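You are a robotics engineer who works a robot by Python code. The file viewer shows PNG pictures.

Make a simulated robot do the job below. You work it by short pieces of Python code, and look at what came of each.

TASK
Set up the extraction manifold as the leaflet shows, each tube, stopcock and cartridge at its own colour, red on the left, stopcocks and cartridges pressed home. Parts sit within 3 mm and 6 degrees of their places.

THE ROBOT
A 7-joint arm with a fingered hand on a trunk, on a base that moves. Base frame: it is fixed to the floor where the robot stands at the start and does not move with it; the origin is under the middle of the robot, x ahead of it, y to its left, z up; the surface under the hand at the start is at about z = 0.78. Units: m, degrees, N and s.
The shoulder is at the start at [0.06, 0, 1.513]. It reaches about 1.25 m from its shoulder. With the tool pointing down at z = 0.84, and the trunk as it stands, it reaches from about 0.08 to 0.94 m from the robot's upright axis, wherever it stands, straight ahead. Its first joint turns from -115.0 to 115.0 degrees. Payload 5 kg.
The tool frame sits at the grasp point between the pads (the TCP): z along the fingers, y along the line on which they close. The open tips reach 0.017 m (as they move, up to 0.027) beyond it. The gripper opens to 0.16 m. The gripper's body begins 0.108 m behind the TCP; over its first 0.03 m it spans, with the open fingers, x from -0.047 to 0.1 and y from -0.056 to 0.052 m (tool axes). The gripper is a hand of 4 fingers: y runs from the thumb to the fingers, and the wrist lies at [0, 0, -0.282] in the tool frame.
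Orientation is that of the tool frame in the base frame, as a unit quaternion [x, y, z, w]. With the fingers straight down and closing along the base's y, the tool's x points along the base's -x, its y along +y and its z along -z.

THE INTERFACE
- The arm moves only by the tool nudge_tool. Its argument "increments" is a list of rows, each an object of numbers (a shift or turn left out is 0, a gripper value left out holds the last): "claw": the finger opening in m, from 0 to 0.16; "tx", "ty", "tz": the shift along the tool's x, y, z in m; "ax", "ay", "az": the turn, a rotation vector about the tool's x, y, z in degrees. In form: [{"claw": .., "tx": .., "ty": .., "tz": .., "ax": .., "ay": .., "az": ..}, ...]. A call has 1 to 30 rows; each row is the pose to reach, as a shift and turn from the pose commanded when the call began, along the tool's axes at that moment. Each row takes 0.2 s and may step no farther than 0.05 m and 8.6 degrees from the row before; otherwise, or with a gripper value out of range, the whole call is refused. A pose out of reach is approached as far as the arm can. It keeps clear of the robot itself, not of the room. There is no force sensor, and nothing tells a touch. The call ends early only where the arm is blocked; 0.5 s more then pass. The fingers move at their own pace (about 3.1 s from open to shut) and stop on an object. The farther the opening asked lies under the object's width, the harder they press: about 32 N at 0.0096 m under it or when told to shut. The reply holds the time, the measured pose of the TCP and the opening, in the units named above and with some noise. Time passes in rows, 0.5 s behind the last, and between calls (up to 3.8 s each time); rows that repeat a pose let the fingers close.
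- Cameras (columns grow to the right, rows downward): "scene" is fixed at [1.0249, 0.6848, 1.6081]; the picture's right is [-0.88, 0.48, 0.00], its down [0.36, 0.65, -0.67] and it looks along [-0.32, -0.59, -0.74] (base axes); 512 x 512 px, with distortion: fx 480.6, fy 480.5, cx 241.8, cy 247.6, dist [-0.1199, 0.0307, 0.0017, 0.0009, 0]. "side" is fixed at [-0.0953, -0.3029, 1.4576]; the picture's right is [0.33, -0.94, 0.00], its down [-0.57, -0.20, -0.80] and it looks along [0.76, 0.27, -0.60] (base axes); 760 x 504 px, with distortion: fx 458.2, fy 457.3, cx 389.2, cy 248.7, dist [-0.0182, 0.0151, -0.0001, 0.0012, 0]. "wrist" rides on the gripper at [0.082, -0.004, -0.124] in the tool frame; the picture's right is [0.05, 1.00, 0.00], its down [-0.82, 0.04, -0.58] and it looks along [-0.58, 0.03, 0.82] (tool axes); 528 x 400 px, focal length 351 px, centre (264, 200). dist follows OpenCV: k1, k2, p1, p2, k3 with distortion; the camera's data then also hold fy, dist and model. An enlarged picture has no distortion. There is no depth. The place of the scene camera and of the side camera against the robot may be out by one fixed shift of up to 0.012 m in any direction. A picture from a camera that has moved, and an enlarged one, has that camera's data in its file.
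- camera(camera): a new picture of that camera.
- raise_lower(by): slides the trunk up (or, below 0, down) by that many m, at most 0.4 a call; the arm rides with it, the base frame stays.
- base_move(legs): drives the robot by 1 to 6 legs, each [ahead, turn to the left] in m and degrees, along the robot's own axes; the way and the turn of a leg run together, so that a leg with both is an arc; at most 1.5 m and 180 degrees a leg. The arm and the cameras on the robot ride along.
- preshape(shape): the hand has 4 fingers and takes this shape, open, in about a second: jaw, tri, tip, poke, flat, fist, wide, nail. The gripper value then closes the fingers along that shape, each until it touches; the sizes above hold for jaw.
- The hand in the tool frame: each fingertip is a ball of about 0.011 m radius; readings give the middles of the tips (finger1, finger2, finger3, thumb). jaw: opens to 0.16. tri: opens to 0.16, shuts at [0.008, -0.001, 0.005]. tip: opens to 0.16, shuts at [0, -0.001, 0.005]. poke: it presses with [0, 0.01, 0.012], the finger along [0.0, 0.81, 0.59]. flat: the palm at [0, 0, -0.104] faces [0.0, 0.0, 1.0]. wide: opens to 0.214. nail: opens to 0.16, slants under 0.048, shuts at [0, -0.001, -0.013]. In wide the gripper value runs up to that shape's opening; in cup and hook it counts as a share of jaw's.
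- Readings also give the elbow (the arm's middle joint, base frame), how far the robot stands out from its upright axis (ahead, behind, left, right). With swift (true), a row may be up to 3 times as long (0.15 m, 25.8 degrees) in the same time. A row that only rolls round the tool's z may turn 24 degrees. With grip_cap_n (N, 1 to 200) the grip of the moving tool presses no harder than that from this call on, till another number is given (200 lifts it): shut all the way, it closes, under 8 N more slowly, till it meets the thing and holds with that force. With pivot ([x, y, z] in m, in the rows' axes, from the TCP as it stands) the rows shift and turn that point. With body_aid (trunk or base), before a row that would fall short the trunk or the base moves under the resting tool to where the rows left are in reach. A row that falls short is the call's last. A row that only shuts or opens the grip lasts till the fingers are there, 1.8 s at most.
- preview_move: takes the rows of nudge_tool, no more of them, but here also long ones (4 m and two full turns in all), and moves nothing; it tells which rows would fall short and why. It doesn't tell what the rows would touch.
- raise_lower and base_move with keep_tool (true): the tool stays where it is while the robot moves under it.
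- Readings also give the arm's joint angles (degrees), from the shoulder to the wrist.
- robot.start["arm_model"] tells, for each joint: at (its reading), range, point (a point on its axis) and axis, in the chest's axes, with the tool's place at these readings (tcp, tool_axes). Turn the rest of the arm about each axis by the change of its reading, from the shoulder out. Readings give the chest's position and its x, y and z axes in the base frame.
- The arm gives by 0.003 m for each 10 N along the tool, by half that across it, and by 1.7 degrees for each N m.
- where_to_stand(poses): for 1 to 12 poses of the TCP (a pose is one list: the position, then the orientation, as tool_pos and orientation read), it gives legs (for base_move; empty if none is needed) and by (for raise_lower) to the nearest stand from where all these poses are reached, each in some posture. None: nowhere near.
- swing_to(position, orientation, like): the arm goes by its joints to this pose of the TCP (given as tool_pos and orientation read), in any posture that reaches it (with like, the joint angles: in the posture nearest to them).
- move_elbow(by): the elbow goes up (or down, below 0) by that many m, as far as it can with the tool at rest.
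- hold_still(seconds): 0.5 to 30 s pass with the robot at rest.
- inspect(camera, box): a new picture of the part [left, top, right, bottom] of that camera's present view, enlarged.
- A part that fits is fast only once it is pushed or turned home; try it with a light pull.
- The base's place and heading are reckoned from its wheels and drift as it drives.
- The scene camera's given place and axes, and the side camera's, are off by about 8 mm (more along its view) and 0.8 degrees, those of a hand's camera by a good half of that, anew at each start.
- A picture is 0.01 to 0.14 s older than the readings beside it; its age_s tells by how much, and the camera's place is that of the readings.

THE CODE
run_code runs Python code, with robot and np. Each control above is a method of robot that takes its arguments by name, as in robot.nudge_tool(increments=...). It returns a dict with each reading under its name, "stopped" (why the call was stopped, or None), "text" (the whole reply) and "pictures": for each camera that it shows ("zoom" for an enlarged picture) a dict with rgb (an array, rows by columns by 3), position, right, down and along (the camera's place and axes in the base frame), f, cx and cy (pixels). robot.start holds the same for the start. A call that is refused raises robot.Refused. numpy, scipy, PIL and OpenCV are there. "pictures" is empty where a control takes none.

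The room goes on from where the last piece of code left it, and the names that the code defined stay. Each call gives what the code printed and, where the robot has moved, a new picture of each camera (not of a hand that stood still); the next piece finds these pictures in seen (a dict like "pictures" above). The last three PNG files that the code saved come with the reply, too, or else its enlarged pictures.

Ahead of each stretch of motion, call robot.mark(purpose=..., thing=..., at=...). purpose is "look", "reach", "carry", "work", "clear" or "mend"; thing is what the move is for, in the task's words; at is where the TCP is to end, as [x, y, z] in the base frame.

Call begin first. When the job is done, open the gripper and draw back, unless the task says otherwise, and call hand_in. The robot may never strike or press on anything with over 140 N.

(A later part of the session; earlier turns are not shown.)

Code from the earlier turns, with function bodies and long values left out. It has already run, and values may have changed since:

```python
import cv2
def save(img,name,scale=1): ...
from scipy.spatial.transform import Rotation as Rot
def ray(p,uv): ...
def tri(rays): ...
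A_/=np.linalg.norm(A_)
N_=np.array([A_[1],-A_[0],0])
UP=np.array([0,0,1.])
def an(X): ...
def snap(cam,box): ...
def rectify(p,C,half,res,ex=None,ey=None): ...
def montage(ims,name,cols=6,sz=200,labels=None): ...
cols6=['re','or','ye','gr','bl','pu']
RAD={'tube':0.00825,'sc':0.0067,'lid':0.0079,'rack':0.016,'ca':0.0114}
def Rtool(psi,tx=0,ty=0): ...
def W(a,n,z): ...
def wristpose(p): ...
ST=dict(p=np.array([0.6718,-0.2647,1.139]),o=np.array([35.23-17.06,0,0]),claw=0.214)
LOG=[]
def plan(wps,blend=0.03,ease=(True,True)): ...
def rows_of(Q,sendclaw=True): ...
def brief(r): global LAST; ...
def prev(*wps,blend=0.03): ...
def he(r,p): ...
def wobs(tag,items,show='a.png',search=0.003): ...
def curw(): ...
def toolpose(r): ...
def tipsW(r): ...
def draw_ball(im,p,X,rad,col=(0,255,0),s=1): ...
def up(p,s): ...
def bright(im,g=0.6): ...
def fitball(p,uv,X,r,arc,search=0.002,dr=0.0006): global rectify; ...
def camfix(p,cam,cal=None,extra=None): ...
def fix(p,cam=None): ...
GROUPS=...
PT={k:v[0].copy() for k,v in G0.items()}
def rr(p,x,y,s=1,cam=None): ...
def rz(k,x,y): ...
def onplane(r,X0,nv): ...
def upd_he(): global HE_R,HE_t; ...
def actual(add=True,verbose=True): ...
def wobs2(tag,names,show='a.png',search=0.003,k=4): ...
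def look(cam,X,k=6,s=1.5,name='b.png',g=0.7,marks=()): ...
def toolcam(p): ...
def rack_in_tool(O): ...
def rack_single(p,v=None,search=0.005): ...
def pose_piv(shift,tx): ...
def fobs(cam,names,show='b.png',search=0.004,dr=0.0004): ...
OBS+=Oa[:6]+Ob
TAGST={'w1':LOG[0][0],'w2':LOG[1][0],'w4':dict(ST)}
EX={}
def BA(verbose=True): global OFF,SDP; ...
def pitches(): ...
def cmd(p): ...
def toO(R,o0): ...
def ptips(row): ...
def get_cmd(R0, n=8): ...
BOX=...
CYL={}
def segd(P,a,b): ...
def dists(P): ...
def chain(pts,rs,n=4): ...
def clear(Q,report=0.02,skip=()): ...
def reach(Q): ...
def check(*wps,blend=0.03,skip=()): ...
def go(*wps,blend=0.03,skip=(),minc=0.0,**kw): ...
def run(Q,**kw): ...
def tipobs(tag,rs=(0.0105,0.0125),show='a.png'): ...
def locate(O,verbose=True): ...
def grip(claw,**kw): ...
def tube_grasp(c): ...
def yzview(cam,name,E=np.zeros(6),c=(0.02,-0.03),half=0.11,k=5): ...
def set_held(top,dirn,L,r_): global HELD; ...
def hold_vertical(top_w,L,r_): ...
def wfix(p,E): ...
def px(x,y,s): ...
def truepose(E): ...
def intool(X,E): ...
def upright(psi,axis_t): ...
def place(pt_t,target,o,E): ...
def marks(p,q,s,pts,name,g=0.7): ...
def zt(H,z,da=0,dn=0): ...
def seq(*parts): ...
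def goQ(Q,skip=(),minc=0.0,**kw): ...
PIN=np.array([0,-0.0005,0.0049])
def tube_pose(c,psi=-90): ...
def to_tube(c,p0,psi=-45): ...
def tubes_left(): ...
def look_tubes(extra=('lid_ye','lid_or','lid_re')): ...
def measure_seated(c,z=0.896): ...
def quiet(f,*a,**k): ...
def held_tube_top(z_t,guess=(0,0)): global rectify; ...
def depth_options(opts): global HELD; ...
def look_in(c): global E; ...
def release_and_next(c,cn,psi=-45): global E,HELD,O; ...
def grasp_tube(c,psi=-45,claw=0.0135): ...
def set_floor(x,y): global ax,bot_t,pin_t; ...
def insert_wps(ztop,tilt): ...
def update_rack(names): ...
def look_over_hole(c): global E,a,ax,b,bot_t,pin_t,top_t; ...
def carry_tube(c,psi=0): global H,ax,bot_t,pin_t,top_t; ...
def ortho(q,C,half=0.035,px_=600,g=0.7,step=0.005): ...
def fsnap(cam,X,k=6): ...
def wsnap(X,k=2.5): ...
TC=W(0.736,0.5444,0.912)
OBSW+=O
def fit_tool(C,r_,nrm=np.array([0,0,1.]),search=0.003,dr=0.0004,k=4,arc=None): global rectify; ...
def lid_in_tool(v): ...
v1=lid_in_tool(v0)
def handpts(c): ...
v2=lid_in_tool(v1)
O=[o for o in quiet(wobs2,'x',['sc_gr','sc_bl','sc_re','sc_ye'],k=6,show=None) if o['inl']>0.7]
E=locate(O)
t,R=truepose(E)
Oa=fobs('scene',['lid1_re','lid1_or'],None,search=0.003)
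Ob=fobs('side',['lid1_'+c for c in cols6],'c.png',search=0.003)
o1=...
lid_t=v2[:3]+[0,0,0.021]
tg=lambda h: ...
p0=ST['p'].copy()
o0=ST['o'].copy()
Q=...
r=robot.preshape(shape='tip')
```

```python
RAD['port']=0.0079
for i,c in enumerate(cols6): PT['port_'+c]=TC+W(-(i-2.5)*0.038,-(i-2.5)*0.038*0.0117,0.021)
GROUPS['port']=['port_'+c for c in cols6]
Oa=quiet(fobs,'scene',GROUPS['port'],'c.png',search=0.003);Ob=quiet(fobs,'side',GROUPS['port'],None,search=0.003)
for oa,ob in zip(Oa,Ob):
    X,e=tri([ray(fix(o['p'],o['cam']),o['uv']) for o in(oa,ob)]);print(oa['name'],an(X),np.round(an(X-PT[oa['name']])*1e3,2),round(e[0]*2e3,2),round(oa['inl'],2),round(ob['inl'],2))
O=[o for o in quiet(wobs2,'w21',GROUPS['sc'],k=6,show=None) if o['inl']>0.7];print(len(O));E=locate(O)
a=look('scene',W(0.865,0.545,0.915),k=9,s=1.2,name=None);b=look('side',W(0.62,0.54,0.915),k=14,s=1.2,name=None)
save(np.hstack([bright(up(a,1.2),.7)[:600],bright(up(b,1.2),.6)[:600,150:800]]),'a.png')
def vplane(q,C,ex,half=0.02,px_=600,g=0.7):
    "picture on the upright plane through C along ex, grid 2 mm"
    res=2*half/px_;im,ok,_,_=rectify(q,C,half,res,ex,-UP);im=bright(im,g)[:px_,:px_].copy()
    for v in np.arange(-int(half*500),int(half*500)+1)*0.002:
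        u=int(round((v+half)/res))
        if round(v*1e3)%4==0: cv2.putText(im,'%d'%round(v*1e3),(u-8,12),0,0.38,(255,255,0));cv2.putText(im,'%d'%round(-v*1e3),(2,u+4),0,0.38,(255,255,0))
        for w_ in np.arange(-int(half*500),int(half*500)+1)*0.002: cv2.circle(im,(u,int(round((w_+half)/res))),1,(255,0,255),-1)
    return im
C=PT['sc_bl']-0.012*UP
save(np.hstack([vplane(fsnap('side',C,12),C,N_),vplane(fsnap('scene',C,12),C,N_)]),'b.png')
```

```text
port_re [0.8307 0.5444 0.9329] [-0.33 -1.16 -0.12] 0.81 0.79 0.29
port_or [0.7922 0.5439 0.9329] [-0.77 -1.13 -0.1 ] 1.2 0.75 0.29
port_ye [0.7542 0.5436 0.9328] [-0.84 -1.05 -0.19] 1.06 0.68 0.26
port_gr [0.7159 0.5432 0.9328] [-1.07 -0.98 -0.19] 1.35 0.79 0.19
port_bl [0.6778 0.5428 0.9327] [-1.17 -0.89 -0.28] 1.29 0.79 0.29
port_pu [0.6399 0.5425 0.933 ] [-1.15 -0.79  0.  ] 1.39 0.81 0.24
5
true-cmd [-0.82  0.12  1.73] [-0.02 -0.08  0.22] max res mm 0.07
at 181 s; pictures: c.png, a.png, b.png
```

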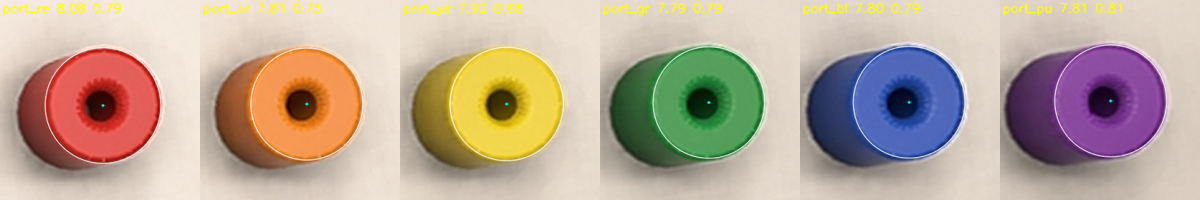

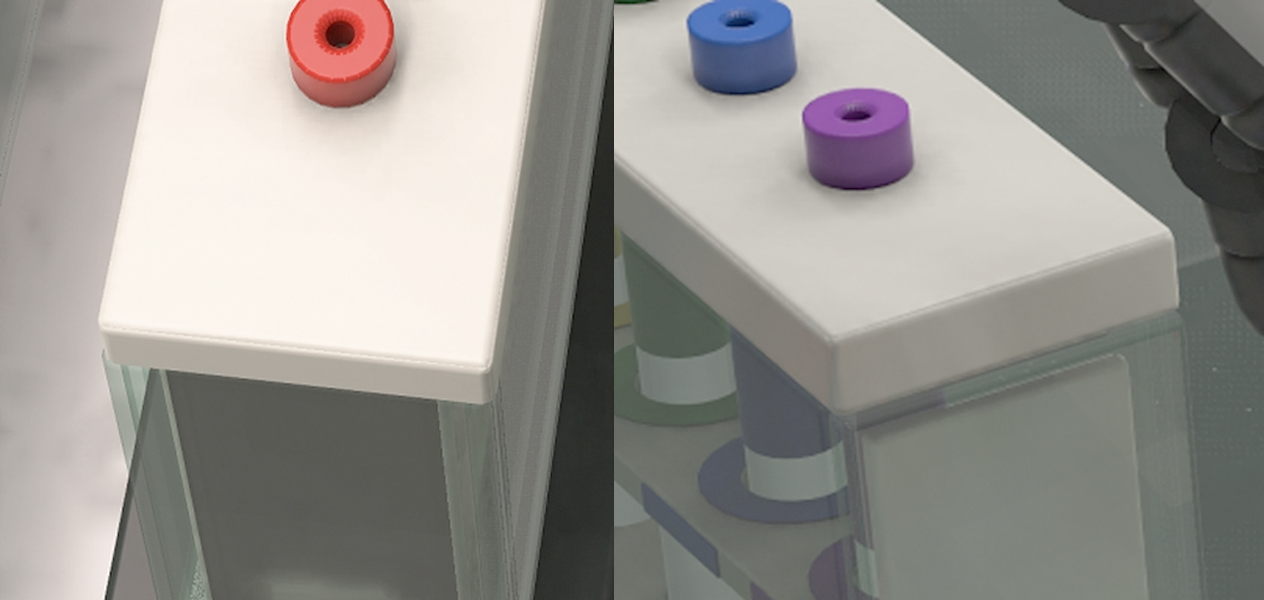

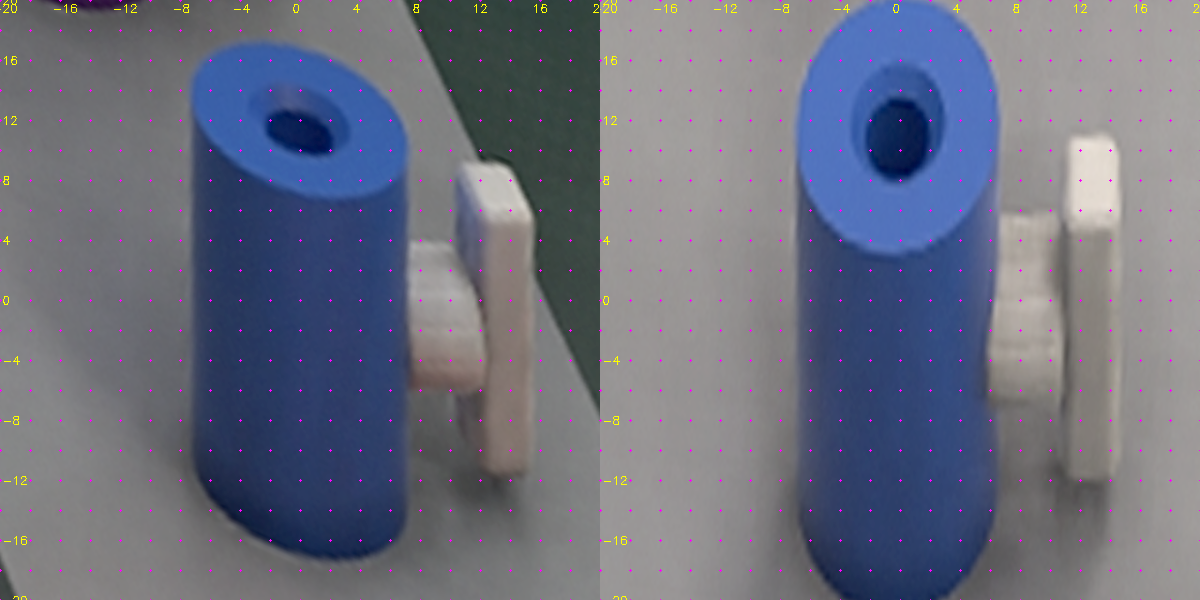

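```python
tdir=W(1,0.0117,0)
C1=TC+W(-0.1395,-0.0016,0);C2=TC+W(0.1395,0.0016,0)
save(np.hstack([vplane(fsnap('side',C1,8),C1,N_,half=0.036,g=0.6),vplane(fsnap('scene',C2,6),C2,N_,half=0.036)]),'a.png')
Ob=fobs('side',GROUPS['port'],'c.png',search=0.003)
```

```text
side port_re [-0.84 -1.78  0.  ] 7.91 0.28
side port_or [-1.13 -1.89  0.  ] 7.9 0.32
side port_ye [-1.54 -2.12  0.  ] 8.19 0.31
side port_gr [-1.34 -1.61  0.  ] 7.82 0.35
side port_bl [-1.2  -1.58  0.  ] 7.87 0.24
side port_pu [-1.78 -1.78  0.  ] 7.98 0.31
at 181 s; pictures: a.png, c.png
```

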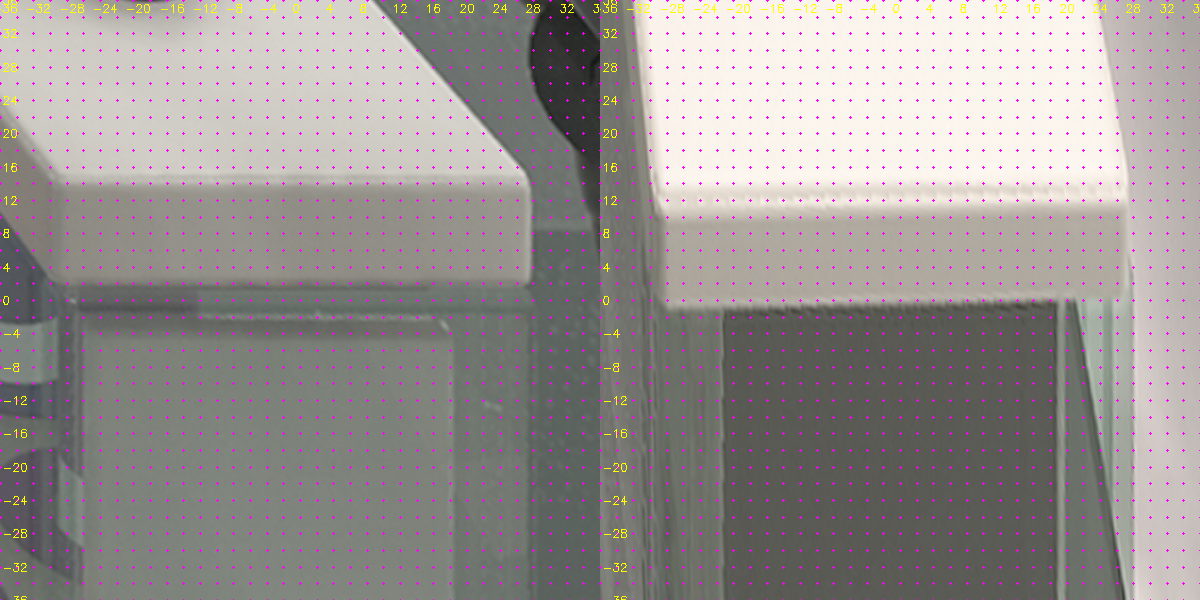

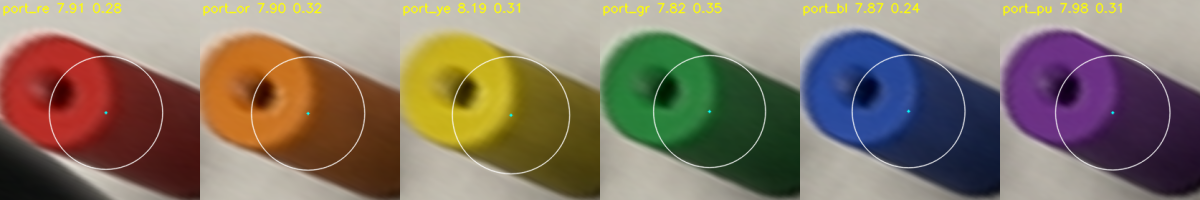

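```python
for c in cols6: PT['port_'+c]=PT['port_'+c]+W(0.0008,-0.0012,0.002)
Oa=quiet(fobs,'scene',GROUPS['port'],None,search=0.003);Ob=quiet(fobs,'side',GROUPS['port'],'c.png',search=0.003)
for oa,ob in zip(Oa,Ob):
    X,e=tri([ray(fix(o['p'],o['cam']),o['uv']) for o in(oa,ob)]);print(oa['name'],an(X),round(e[0]*2e3,2),round(oa['inl'],2),round(ob['inl'],2));PT[oa['name']]=X
C=TC+W(-0.125,-0.03,0)
save(np.hstack([vplane(fsnap('side',C,12),C,-A_,half=0.024,g=0.5),vplane(fsnap('side',C+0.23*A_,12),C+W(0.24,0.003,0),-A_,half=0.024,g=0.5)]),'a.png')
b=look('side',W(0.60,0.545,0.912),k=22,s=1.5,name='b.png',g=0.5)
```

```text
port_re [0.8319 0.5443 0.9356] 0.09 0.81 0.68
port_or [0.7939 0.544  0.9356] 0.01 0.72 0.83
port_ye [0.7556 0.5436 0.9356] 0.17 0.72 0.79
port_gr [0.7176 0.5434 0.9357] 0.17 0.81 0.82
port_bl [0.6796 0.543  0.9357] 0.0 0.82 0.83
port_pu [0.6417 0.5426 0.9358] 0.12 0.88 0.82
at 181 s; pictures: c.png, a.png, b.png
```

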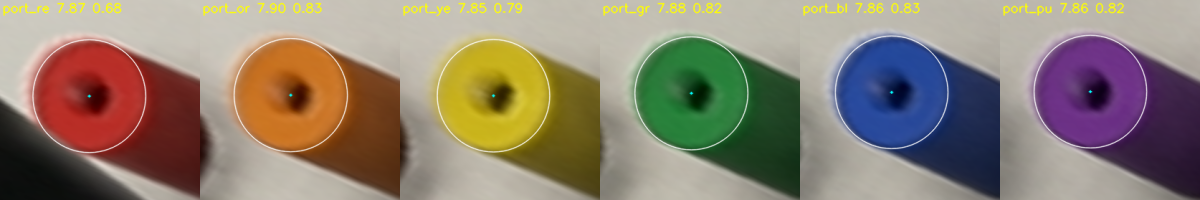

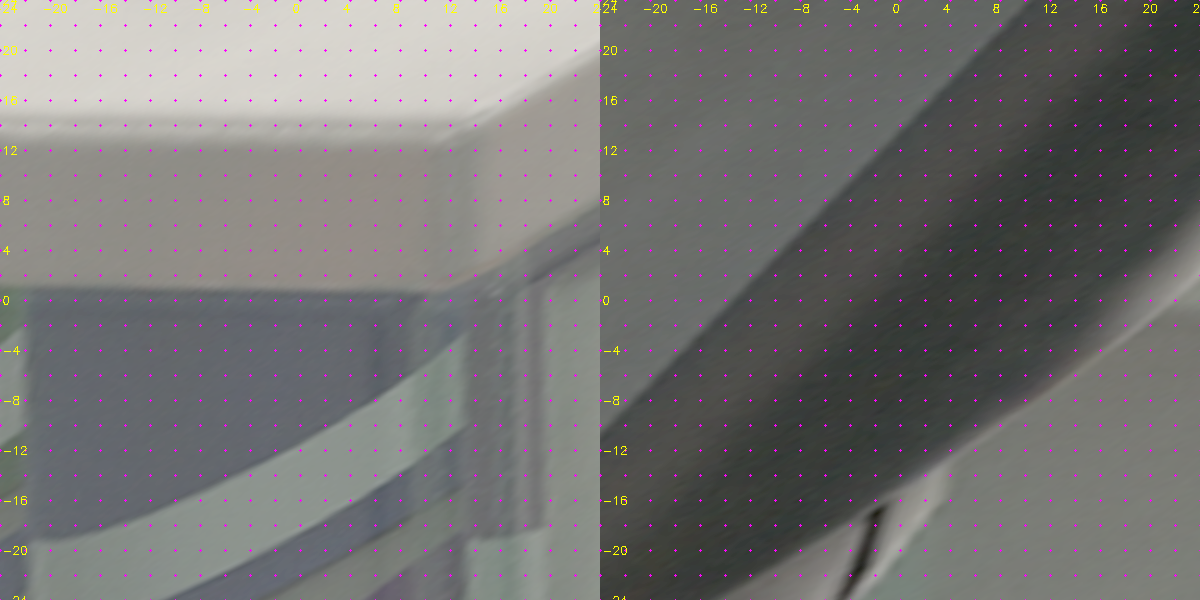

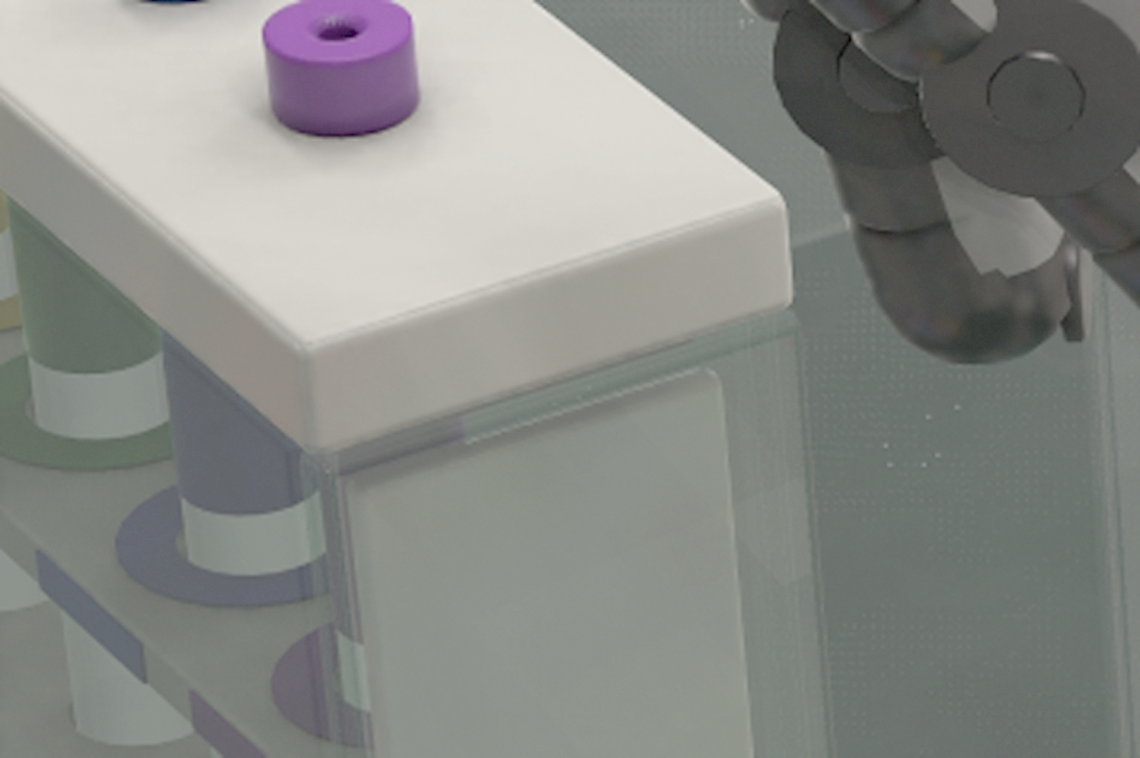

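```python
OBSW+=O;TAGST['w21']=dict(ST);OBS+=Oa+Ob;BA(verbose=True);E=EX['w21']
for c in cols6: print(c,an(PT['port_'+c]),an(PT['sc_'+c]))
def lever_view(q,X,yaw=0,half=0.02,px_=400):
    C=X-0.004*UP;res=2*half/px_;im,ok,_,_=rectify(q,C,half,res);im=bright(im,.8)[:px_,:px_].copy()
    for a_ in np.arange(-20,21,5):
        d=Rot.from_euler('z',yaw+a_,degrees=True).as_matrix()@N_
        for r0,r1 in((0.0165,0.019),) if a_ else ((0.008,0.0105),(0.0155,0.0195)):
            P=[(int(round(16*(half-(d@A_)*r_)/res)),int(round(16*(half-(d@N_)*r_)/res))) for r_ in(r0,r1)];cv2.line(im,P[0],P[1],(255,0,255),1,cv2.LINE_AA,4)
    return im
ims=[lever_view(wsnap(PT['sc_'+c],6),PT['sc_'+c],-2.17) for c in['re','or','ye','bl','pu']]+[lever_view(fsnap('scene',PT['sc_gr'],12),PT['sc_gr'],-2.17)]
montage(ims,'a.png',cols=3,sz=400)
```

```text
side [ 3.   4.3 -5.2] [ 0.12 -0.25 -0.05] sd [0.6 0.9 1. ] [0.03 0.05 0.05] rms 0.061
scene [15.7  5.9 11.4] [-0.31  0.14 -0.56] sd [0.8 0.7 1. ] [0.04 0.04 0.05] rms 0.050
wrist [0.5 0.3 0.1] [ 0.02 -0.06  0.29] sd [0.3 0.3 0.4] [0.05 0.06 0.05] rms 0.025
cost 45.3 OFF [-0.57, -0.2, 0.3, -0.0, -0.02, 0.03] tips [[1.1, -0.7], [0.4, 0.3], [-0.4, 0.4], [-0.5, 0.2], [1.3, -1.0], [0.1, 0.1], [0.1, -1.0]]
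  w2 fit [0.24, -0.5, 0.18, -0.02, 0.02, -0.01] read [0.27, -0.32, 0.98, -0.03, 0.02, -0.01]
  w20 fit [-1.02, -0.81, 0.05, 0.08, -0.0, 0.01] read [-1.09, -1.61, -0.58, 0.13, 0.01, -0.01]
  w21 fit [-0.58, -0.12, 1.64, -0.02, -0.1, 0.22] read [0.27, -0.27, 2.21, -0.03, -0.13, 0.23]
  w4 fit [-0.84, -0.1, 0.18, 0.09, 0.03, -0.06] read [-0.52, 0.39, 0.06, 0.14, 0.06, -0.11]
  w5 fit [-0.33, -0.72, -0.07, 0.02, -0.02, 0.03] read [-1.29, -0.71, -0.98, 0.07, 0.02, 0.05]
  w6 fit [-1.48, 0.49, 0.84, -0.07, -0.01, -0.01] read [-2.6, 1.17, 0.57, -0.11, 0.01, -0.02]
big []
re [0.8321 0.5443 0.9357] [0.4823 0.4163 0.8176]
or [0.7941 0.544  0.9356] [0.6262 0.4218 0.8177]
ye [0.7558 0.5435 0.9356] [0.4343 0.4144 0.8177]
gr [0.7178 0.5433 0.9358] [0.6742 0.4236 0.8177]
bl [0.6799 0.5429 0.9357] [0.5303 0.4182 0.8176]
pu [0.6419 0.5425 0.9358] [0.5782 0.42   0.8177]
at 181 s; pictures: a.png
```

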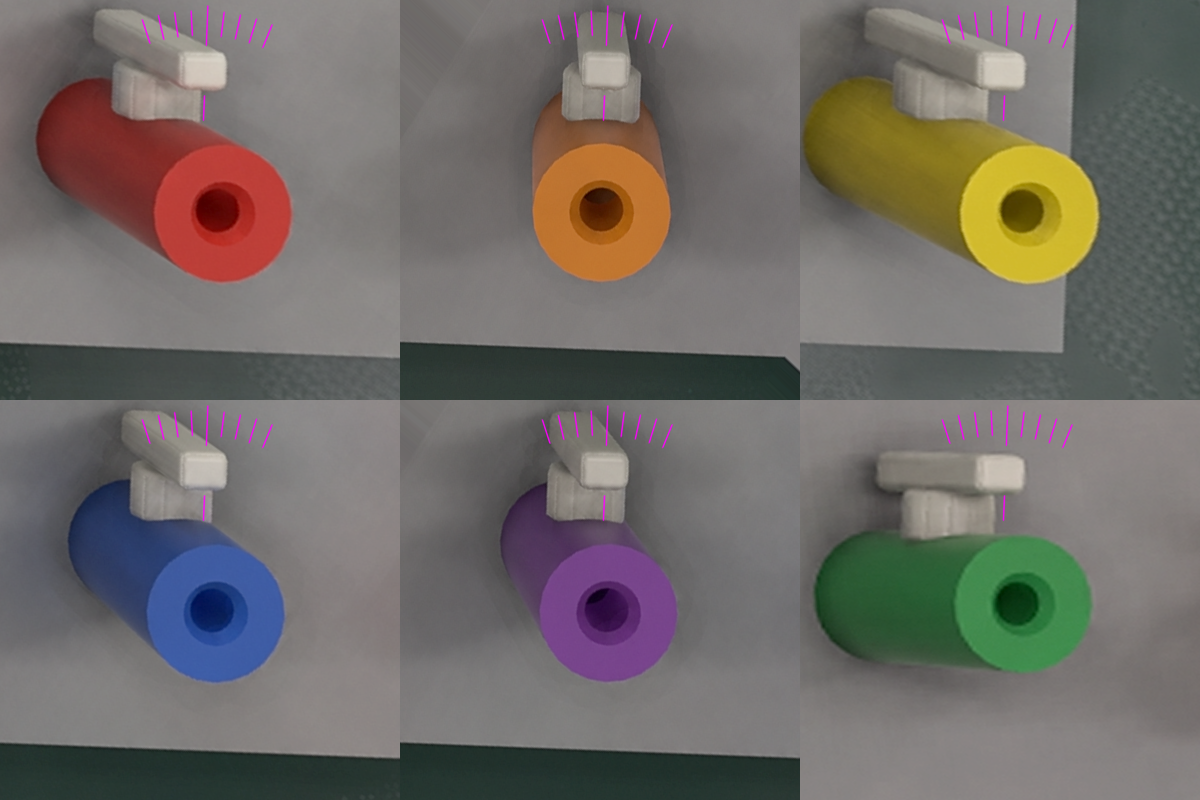

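```python
import inspect
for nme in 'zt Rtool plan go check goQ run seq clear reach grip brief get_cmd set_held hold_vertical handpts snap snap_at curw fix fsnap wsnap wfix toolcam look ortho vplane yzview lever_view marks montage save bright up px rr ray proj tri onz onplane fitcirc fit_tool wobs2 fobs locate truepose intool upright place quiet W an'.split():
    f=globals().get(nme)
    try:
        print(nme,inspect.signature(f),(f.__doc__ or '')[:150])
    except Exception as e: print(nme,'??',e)
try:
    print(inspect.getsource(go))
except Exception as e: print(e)
print(ST); print(BOX); print({k:v for k,v in CYL.items()}); print(RAD)
print({k:np.round(an(v),4) if False else np.round(v,4) for k,v in PT.items()})
```

```text
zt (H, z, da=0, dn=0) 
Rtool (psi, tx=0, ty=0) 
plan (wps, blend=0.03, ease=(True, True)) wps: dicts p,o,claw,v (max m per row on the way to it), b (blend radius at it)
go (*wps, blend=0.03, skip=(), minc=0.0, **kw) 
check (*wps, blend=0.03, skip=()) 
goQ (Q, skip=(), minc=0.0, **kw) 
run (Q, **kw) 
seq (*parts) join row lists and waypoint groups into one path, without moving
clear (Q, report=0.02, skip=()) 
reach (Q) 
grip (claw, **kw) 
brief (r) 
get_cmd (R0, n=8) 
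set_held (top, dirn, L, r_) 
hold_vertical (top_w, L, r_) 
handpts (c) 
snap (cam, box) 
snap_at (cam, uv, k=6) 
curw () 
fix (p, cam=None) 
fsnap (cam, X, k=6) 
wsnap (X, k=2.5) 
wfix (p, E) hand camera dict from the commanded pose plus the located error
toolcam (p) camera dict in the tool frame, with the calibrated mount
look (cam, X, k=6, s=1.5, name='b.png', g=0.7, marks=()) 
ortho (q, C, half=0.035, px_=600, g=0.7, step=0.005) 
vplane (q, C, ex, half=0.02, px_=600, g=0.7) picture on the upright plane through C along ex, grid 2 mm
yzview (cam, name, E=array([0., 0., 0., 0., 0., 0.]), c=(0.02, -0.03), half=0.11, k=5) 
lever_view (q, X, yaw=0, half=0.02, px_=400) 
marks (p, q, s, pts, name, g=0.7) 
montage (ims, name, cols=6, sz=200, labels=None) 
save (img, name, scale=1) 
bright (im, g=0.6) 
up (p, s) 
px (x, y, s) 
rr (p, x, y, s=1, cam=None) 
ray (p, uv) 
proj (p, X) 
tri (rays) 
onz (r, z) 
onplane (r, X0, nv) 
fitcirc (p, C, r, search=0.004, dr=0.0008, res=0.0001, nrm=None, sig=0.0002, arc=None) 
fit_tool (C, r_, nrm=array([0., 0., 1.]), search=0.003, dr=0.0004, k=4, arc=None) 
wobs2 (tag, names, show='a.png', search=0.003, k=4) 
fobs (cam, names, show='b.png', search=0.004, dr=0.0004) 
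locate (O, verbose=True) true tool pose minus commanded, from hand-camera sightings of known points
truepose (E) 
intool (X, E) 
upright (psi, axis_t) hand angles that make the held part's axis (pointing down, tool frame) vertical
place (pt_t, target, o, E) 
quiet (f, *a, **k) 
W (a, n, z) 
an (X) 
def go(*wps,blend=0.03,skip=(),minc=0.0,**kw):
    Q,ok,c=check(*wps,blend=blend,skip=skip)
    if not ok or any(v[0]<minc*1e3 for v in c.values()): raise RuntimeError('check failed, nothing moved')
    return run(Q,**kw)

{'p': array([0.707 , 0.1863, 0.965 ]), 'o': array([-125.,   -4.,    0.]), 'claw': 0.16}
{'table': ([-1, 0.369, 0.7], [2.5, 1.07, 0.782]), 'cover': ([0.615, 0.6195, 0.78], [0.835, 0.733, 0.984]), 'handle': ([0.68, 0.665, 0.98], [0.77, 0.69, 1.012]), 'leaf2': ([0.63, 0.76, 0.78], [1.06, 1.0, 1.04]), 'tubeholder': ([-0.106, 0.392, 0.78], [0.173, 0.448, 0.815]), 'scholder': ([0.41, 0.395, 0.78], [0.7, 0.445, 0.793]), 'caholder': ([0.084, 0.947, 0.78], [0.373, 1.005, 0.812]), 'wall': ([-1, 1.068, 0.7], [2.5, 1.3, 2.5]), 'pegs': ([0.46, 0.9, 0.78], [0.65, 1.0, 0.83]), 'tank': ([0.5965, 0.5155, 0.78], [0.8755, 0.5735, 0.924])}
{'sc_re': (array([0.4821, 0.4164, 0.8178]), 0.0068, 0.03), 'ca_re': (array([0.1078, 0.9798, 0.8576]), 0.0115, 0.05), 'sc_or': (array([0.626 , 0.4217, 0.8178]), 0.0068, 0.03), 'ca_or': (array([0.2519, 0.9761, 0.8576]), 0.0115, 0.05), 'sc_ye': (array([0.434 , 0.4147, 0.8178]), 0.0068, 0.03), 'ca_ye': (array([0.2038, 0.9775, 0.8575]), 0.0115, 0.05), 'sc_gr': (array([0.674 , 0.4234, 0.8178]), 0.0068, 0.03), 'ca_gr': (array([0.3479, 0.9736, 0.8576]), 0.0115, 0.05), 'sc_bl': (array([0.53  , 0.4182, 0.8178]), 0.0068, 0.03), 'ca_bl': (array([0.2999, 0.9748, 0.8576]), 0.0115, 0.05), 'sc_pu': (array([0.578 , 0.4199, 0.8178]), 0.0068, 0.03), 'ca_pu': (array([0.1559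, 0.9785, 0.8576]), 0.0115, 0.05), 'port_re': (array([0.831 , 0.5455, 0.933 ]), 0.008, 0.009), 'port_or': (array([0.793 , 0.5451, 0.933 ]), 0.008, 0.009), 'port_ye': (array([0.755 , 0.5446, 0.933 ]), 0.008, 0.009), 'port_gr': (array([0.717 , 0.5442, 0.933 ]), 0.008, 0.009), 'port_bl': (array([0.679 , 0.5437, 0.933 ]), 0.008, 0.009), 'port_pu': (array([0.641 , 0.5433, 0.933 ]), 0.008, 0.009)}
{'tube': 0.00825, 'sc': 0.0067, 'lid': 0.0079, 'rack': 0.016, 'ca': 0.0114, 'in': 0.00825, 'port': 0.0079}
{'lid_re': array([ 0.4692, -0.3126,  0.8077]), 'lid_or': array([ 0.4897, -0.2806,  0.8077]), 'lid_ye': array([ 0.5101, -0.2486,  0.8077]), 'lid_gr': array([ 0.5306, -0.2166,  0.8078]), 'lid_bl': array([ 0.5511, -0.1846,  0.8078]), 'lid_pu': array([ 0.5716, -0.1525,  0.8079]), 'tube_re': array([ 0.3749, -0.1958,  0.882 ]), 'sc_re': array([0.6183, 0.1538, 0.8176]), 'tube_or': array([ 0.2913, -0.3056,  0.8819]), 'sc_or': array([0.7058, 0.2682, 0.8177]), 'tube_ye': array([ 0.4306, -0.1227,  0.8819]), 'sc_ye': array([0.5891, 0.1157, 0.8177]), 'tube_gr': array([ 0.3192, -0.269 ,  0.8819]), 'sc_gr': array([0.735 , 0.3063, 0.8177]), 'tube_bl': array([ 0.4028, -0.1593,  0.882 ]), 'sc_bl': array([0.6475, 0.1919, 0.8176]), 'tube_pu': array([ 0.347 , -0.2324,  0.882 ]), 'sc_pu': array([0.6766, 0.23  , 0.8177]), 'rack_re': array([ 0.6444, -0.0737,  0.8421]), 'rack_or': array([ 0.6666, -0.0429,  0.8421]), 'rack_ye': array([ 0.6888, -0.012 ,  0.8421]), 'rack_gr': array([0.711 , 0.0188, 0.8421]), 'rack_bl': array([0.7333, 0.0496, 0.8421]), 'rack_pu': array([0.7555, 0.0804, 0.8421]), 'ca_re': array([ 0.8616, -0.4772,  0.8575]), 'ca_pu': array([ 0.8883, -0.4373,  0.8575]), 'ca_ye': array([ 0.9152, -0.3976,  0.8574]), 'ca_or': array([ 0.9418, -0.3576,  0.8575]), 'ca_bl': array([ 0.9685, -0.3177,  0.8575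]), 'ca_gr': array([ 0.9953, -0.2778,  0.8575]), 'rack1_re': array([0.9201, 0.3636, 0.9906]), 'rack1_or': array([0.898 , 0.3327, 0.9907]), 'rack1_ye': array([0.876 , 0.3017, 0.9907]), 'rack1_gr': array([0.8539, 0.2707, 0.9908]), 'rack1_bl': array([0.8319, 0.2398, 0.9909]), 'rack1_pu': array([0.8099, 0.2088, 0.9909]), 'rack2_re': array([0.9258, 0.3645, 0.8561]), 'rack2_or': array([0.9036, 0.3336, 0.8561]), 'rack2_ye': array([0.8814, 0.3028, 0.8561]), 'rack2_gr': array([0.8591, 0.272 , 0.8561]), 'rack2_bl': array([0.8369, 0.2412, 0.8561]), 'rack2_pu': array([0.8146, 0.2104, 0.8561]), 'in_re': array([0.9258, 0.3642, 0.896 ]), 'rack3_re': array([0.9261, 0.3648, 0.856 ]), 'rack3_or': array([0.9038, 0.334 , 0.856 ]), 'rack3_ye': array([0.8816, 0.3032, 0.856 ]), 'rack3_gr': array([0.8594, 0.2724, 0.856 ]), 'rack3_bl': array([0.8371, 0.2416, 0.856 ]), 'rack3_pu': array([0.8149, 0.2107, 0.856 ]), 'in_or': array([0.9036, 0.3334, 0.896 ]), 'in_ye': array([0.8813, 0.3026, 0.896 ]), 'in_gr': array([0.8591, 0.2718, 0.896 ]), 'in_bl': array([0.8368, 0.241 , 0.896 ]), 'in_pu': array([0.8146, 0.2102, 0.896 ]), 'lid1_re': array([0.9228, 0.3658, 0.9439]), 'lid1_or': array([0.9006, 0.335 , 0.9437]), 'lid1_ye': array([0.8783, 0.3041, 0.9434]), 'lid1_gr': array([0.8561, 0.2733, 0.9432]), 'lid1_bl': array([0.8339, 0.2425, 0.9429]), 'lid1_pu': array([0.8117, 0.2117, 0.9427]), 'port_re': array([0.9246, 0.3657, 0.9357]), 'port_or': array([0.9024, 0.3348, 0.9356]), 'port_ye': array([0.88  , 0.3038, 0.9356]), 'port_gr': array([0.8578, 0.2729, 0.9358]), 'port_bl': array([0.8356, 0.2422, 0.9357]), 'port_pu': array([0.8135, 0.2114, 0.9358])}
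at 181 s; pictures: none, as the robot has not moved
```

```python
for cam,n_ in(('scene','a.png'),('side','b.png'),('wrist','c.png')):
    p=robot.camera(camera=cam)['pictures'][cam];save(bright(p['rgb'],.75),n_,1.6)
```

```text
at 181 s; pictures: a.png, b.png, c.png
```

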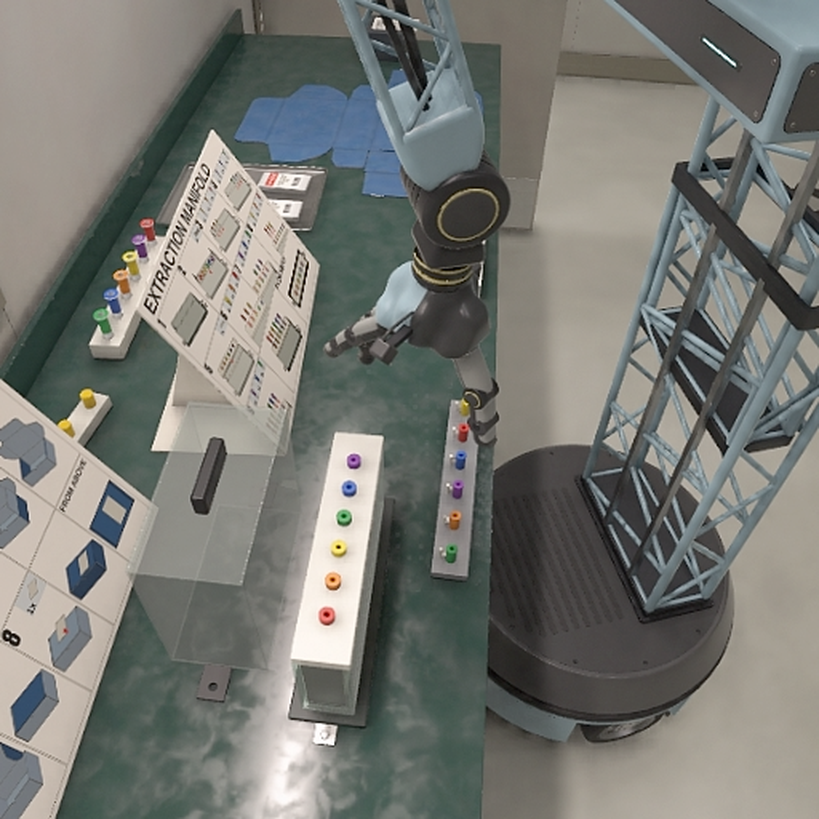

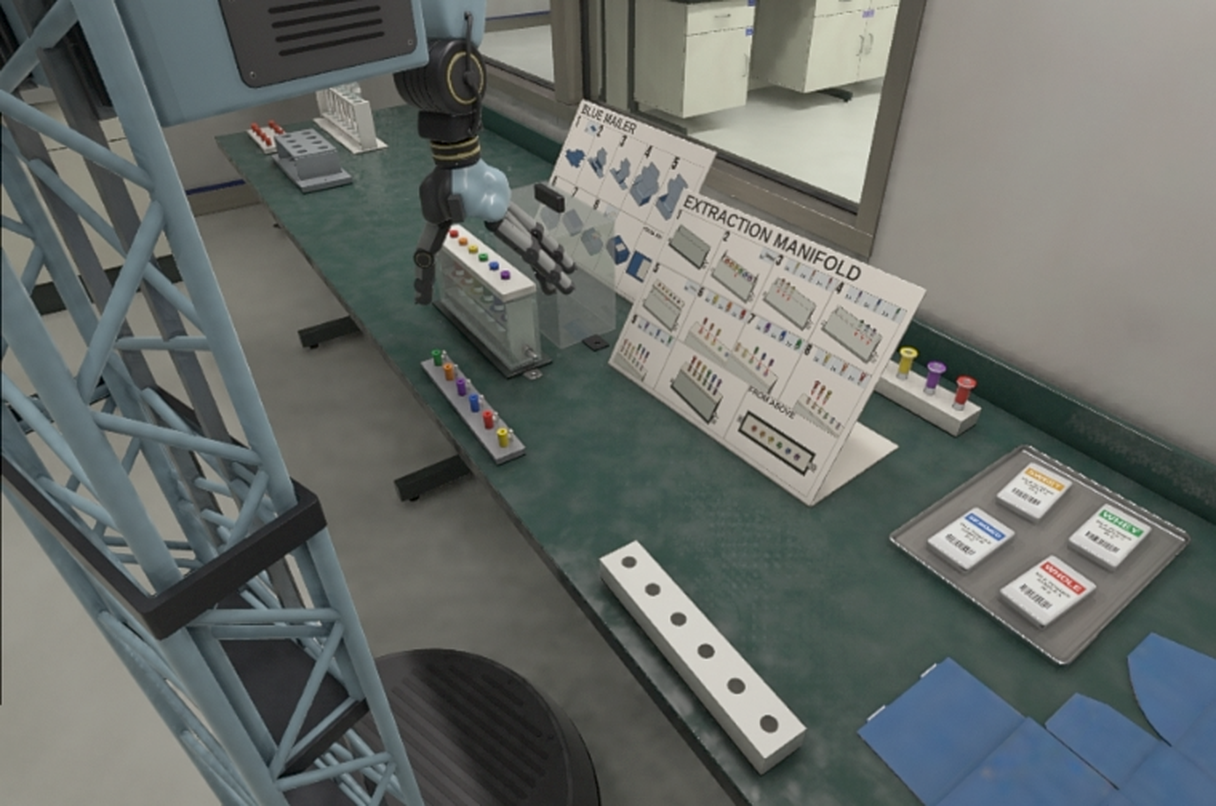

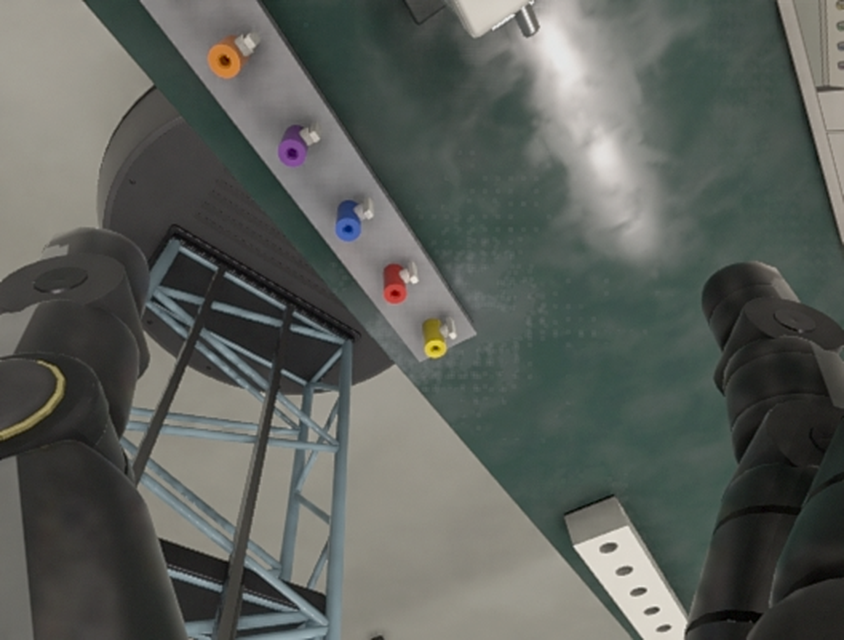

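```python
p=snap('side',[420,165,546,249]);save(bright(p['rgb'],.9),'a.png',1.6)
p=snap('side',[400,215,526,299]);save(bright(p['rgb'],.9),'b.png',1.6)
p=snap('scene',[125,160,210,245]);save(np.rot90(bright(p['rgb'],.9),-1),'c.png',2)
```

```text
at 181 s; pictures: a.png, b.png, c.png
```

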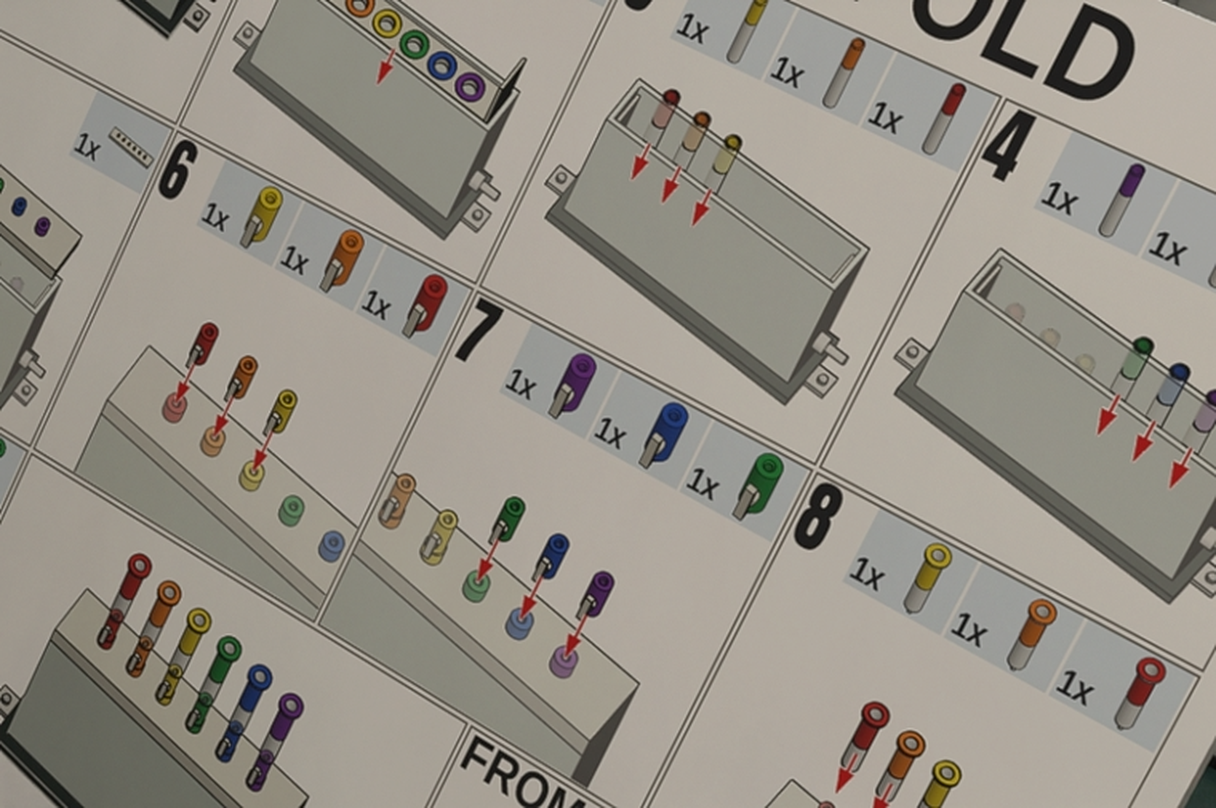

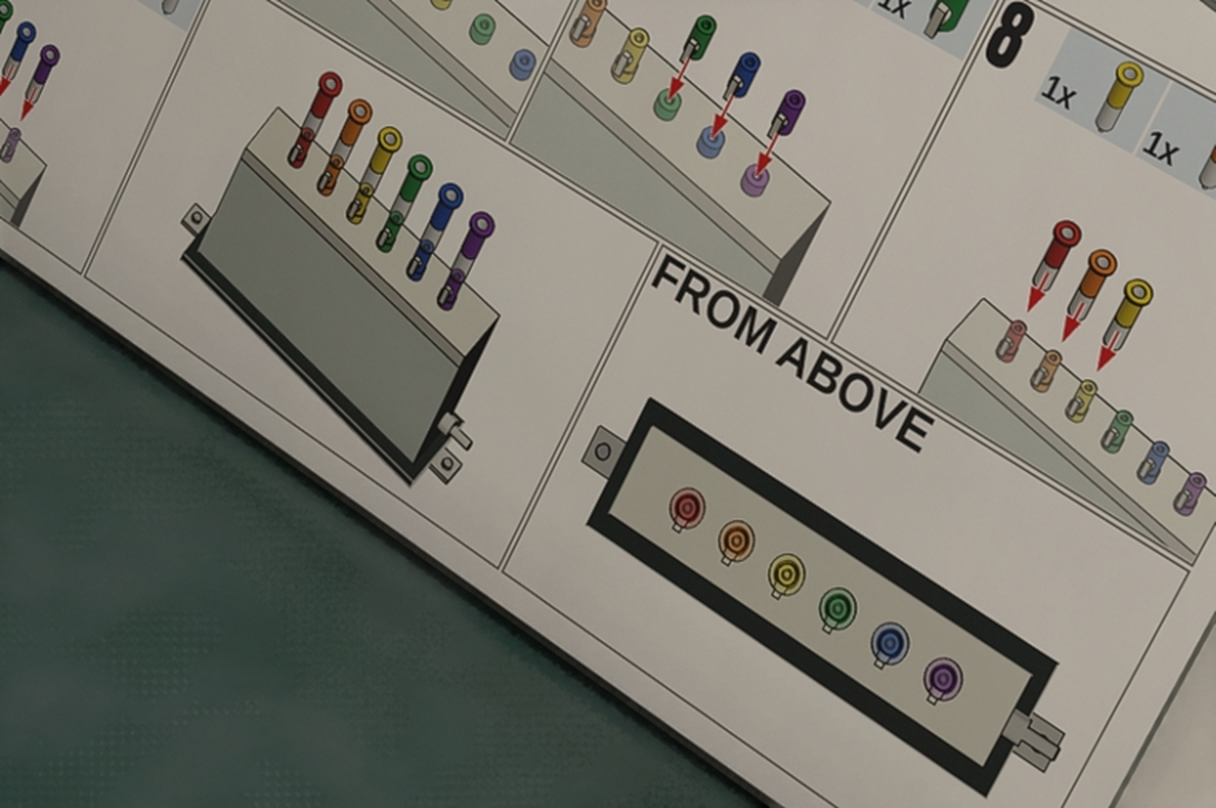

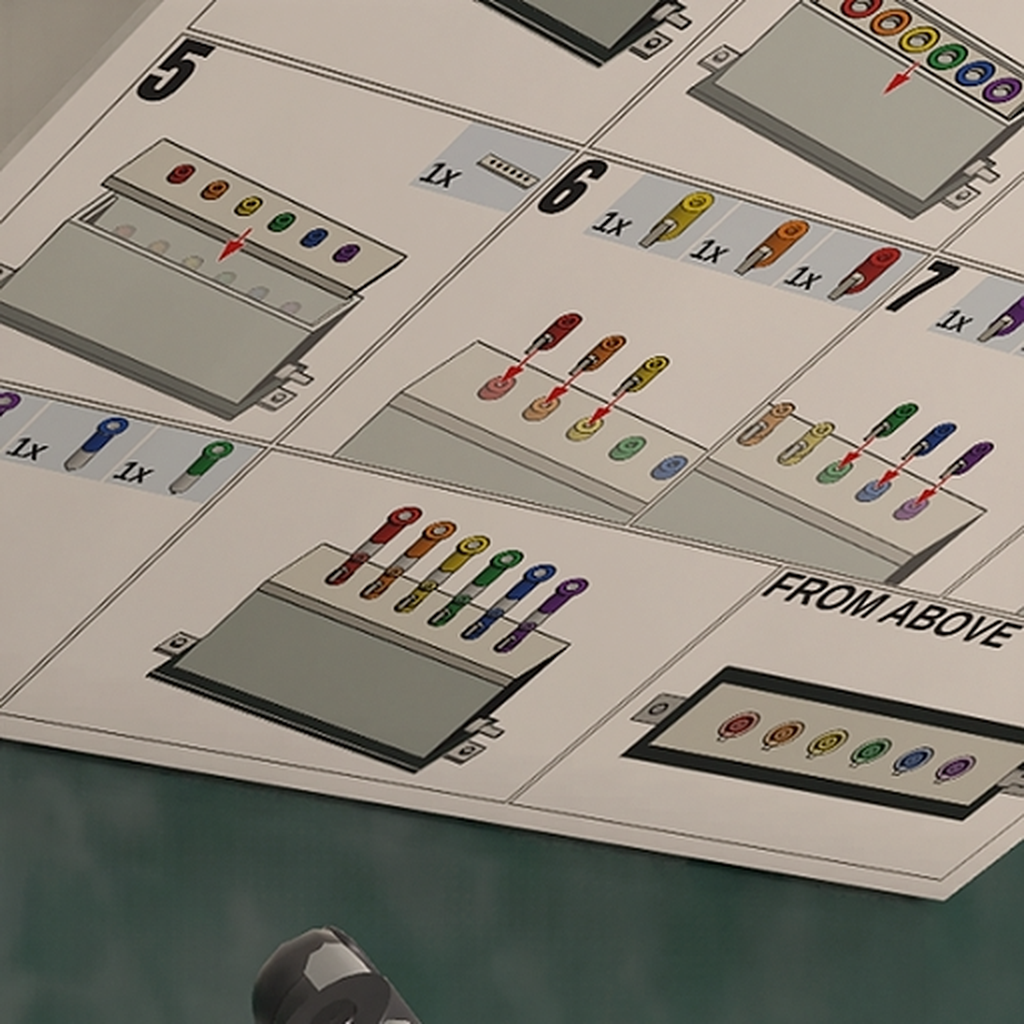

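```python
for st,r in LOG:
    T=np.array(r['fingertips']);R=Rot.from_quat(r['orientation']).as_matrix()
    Tt=T if np.abs(T).max()<0.2 else (T-np.array(r['tool_pos']))@R
    if Tt[0,1]>0.085 and st['claw']<0.08: print(r['t'],round(st['claw'],4),r['width'],np.round(Tt[:,1:]*1e3).astype(int).tolist())
```

```text
59.2 0.034 0.0879 [[120, -11], [49, 6], [119, -9], [-59, 4]]
62.0 0.034 0.0343 [[124, -13], [25, 6], [120, -9], [-29, 4]]
65.4 0.0 0.0137 [[102, 3], [15, 6], [100, 3], [-20, 3]]
71.5 0.0 0.0136 [[102, 3], [15, 6], [98, 4], [-20, 3]]
72.7 0.0 0.0136 [[102, 3], [15, 6], [98, 4], [-20, 3]]
74.8 0.0 0.0138 [[102, 3], [15, 6], [98, 4], [-18, 3]]
76.6 0.0211 0.0199 [[114, -5], [21, 7], [119, -9], [-23, 4]]
82.7 0.03 0.0267 [[126, -15], [25, 7], [125, -16], [-27, 4]]
84.6 0.0115 0.0143 [[110, -4], [15, 5], [109, -2], [-18, 4]]
90.8 0.0115 0.0132 [[95, 6], [17, 6], [95, 6], [-17, 5]]
93.3 0.0115 0.0134 [[95, 6], [17, 6], [95, 6], [-18, 2]]
95.4 0.021 0.0198 [[124, -15], [21, 5], [125, -15], [-24, 3]]
99.9 0.03 0.0271 [[124, -14], [25, 7], [125, -15], [-26, 5]]
101.6 0.0135 0.0142 [[109, -3], [14, 6], [110, -2], [-19, 4]]
106.6 0.0135 0.013 [[111, -5], [16, 6], [111, -3], [-21, 4]]
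109.3 0.0135 0.0129 [[119, -10], [17, 6], [121, -11], [-21, 4]]
110.9 0.021 0.0202 [[123, -14], [21, 6], [124, -13], [-23, 4]]
116.5 0.03 0.0287 [[124, -15], [26, 6], [124, -13], [-28, 5]]
118.4 0.0125 0.0139 [[109, -2], [16, 6], [109, -2], [-18, 4]]
124.6 0.0125 0.0117 [[122, -12], [17, 6], [121, -11], [-19, 4]]
127.0 0.0125 0.0114 [[122, -12], [16, 6], [121, -11], [-19, 4]]
127.9 0.021 0.0212 [[124, -15], [20, 6], [125, -14], [-22, 4]]
132.1 0.03 0.0296 [[125, -15], [25, 6], [125, -14], [-28, 4]]
134.0 0.0105 0.0152 [[111, -3], [15, 4], [113, -5], [-19, 3]]
138.7 0.0105 0.0153 [[98, 3], [15, 4], [94, 5], [-19, 3]]
141.2 0.0105 0.0152 [[98, 3], [15, 6], [94, 5], [-19, 3]]
142.6 0.021 0.0203 [[109, -3], [20, 6], [109, -3], [-23, 3]]
147.3 0.03 0.0288 [[124, -15], [25, 6], [124, -14], [-27, 4]]
149.7 0.0105 0.0136 [[101, 2], [16, 6], [104, -1], [-19, 4]]
154.7 0.0105 0.0138 [[101, 3], [15, 6], [95, 4], [-19, 4]]
157.2 0.0105 0.0138 [[101, 3], [15, 6], [95, 4], [-19, 4]]
158.7 0.021 0.0214 [[116, -7], [20, 6], [119, -10], [-23, 4]]
160.7 0.05 0.0497 [[122, -12], [35, 6], [124, -14], [-36, 4]]
at 181 s; pictures: none, as the robot has not moved
```

```python
HELDW=0.0105
BOX['tank']=([0.5965,0.514,0.78],[0.8765,0.5735,0.927])
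for c in cols6: CYL['port_'+c]=(an(PT['port_'+c]),0.008,0.009)
def add_sc(tag,top_an,yaw):
    "body, hub and lever of a stopcock whose handle points at yaw (0 = +n)"
    d=np.array([np.sin(np.radians(yaw)),np.cos(np.radians(yaw)),0])
    CYL[tag]=(np.array(top_an),0.0068,0.025)
    CYL[tag+'_lv']=(top_an+d*0.013-[0,0,0.004],0.0028,0.0165)
    CYL[tag+'_hub']=(top_an+d*0.008-[0,0,0.008],0.004,0.008)
def del_sc(tag):
    for k in(tag,tag+'_lv',tag+'_hub'): CYL.pop(k,None)
for c in cols6: add_sc('sc_'+c,an(PT['sc_'+c]),-2.17)
DEP=0.005;E=np.zeros(6)
o=np.array([-152.2,-4.1,0]);G=place(PIN,PT['sc_re']-DEP*UP,o,np.zeros(6));print(an(G),PIN)
# dry run of the whole grasp
Q=seq(dict(wps=[dict(p=G+0.05*UP,o=o,claw=0.034),dict(p=G+0.022*UP,claw=0.027,v=0.02)]),dict(wps=[dict(p=G,v=0.01)]),[np.r_[G,o,0.0]])
print(reach(Q),clear(Q))
robot.mark(purpose='reach',thing='red stopcock',at=G.tolist())
r=go(dict(p=G+0.05*UP,o=o,claw=0.034),dict(p=G+0.022*UP,claw=0.027,v=0.02),minc=0.004)
O=wobs2('sc_re_hover',['sc_re','sc_bl','sc_ye','sc_pu']);E=locate(O)
```

```text
[0.4822 0.4163 0.8176] [ 0.     -0.0005  0.0049]
(True, 'every row is in reach') {'table': (np.float64(17.7), 19, 36), 'scholder': (np.float64(6.7), 19, 36), 'sc_re': (np.float64(-2.0), 20, 12), 'sc_ye': (np.float64(8.8), 19, 14), 'sc_bl': (np.float64(6.4), 19, 38), 'sc_re_lv': (np.float64(1.0), 20, 12), 'sc_re_hub': (np.float64(-0.8), 20, 12), 'sc_ye_lv': (np.float64(9.1), 19, 14), 'sc_ye_hub': (np.float64(11.3), 19, 14), 'sc_bl_hub': (np.float64(16.3), 19, 37)}
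15 rows; every row is in reach ; {'sc_re': (np.float64(12.5), 15, 36), 'sc_ye': (np.float64(18.7), 15, 12), 'sc_bl': (np.float64(15.1), 15, 36), 'sc_re_lv': (np.float64(17.4), 15, 12)}
t 184.6 stop None an [0.4815 0.4155 0.8397] err mm [-0.7 -0.9  0.1] rot err [ 0.09 -0.23  0.19] w 0.0293 J [-4.0, 84.7, 7.6, 131.0, 19.7, -37.5, 68.9] chest z 1.5144
  tips [[0.0293, 0.1208, -0.0121], [0.0, 0.023, 0.0066], [-0.0296, 0.1237, -0.0147], [0.0001, -0.0292, 0.0042]]
sc_re [ 0.78 -0.15  0.  ] 6.77 0.88
sc_bl [ 0.85 -0.18  0.  ] 6.78 0.97
sc_ye [ 2.51 -2.95  0.  ] 7.39 0.42
sc_pu [ 0.95 -0.17  0.  ] 6.77 1.0
true-cmd [ 0.77 -0.62  1.16] [ 0.07 -0.09  0.29] max res mm 1.87
at 185 s; pictures: scene, wrist, side, a.png
```

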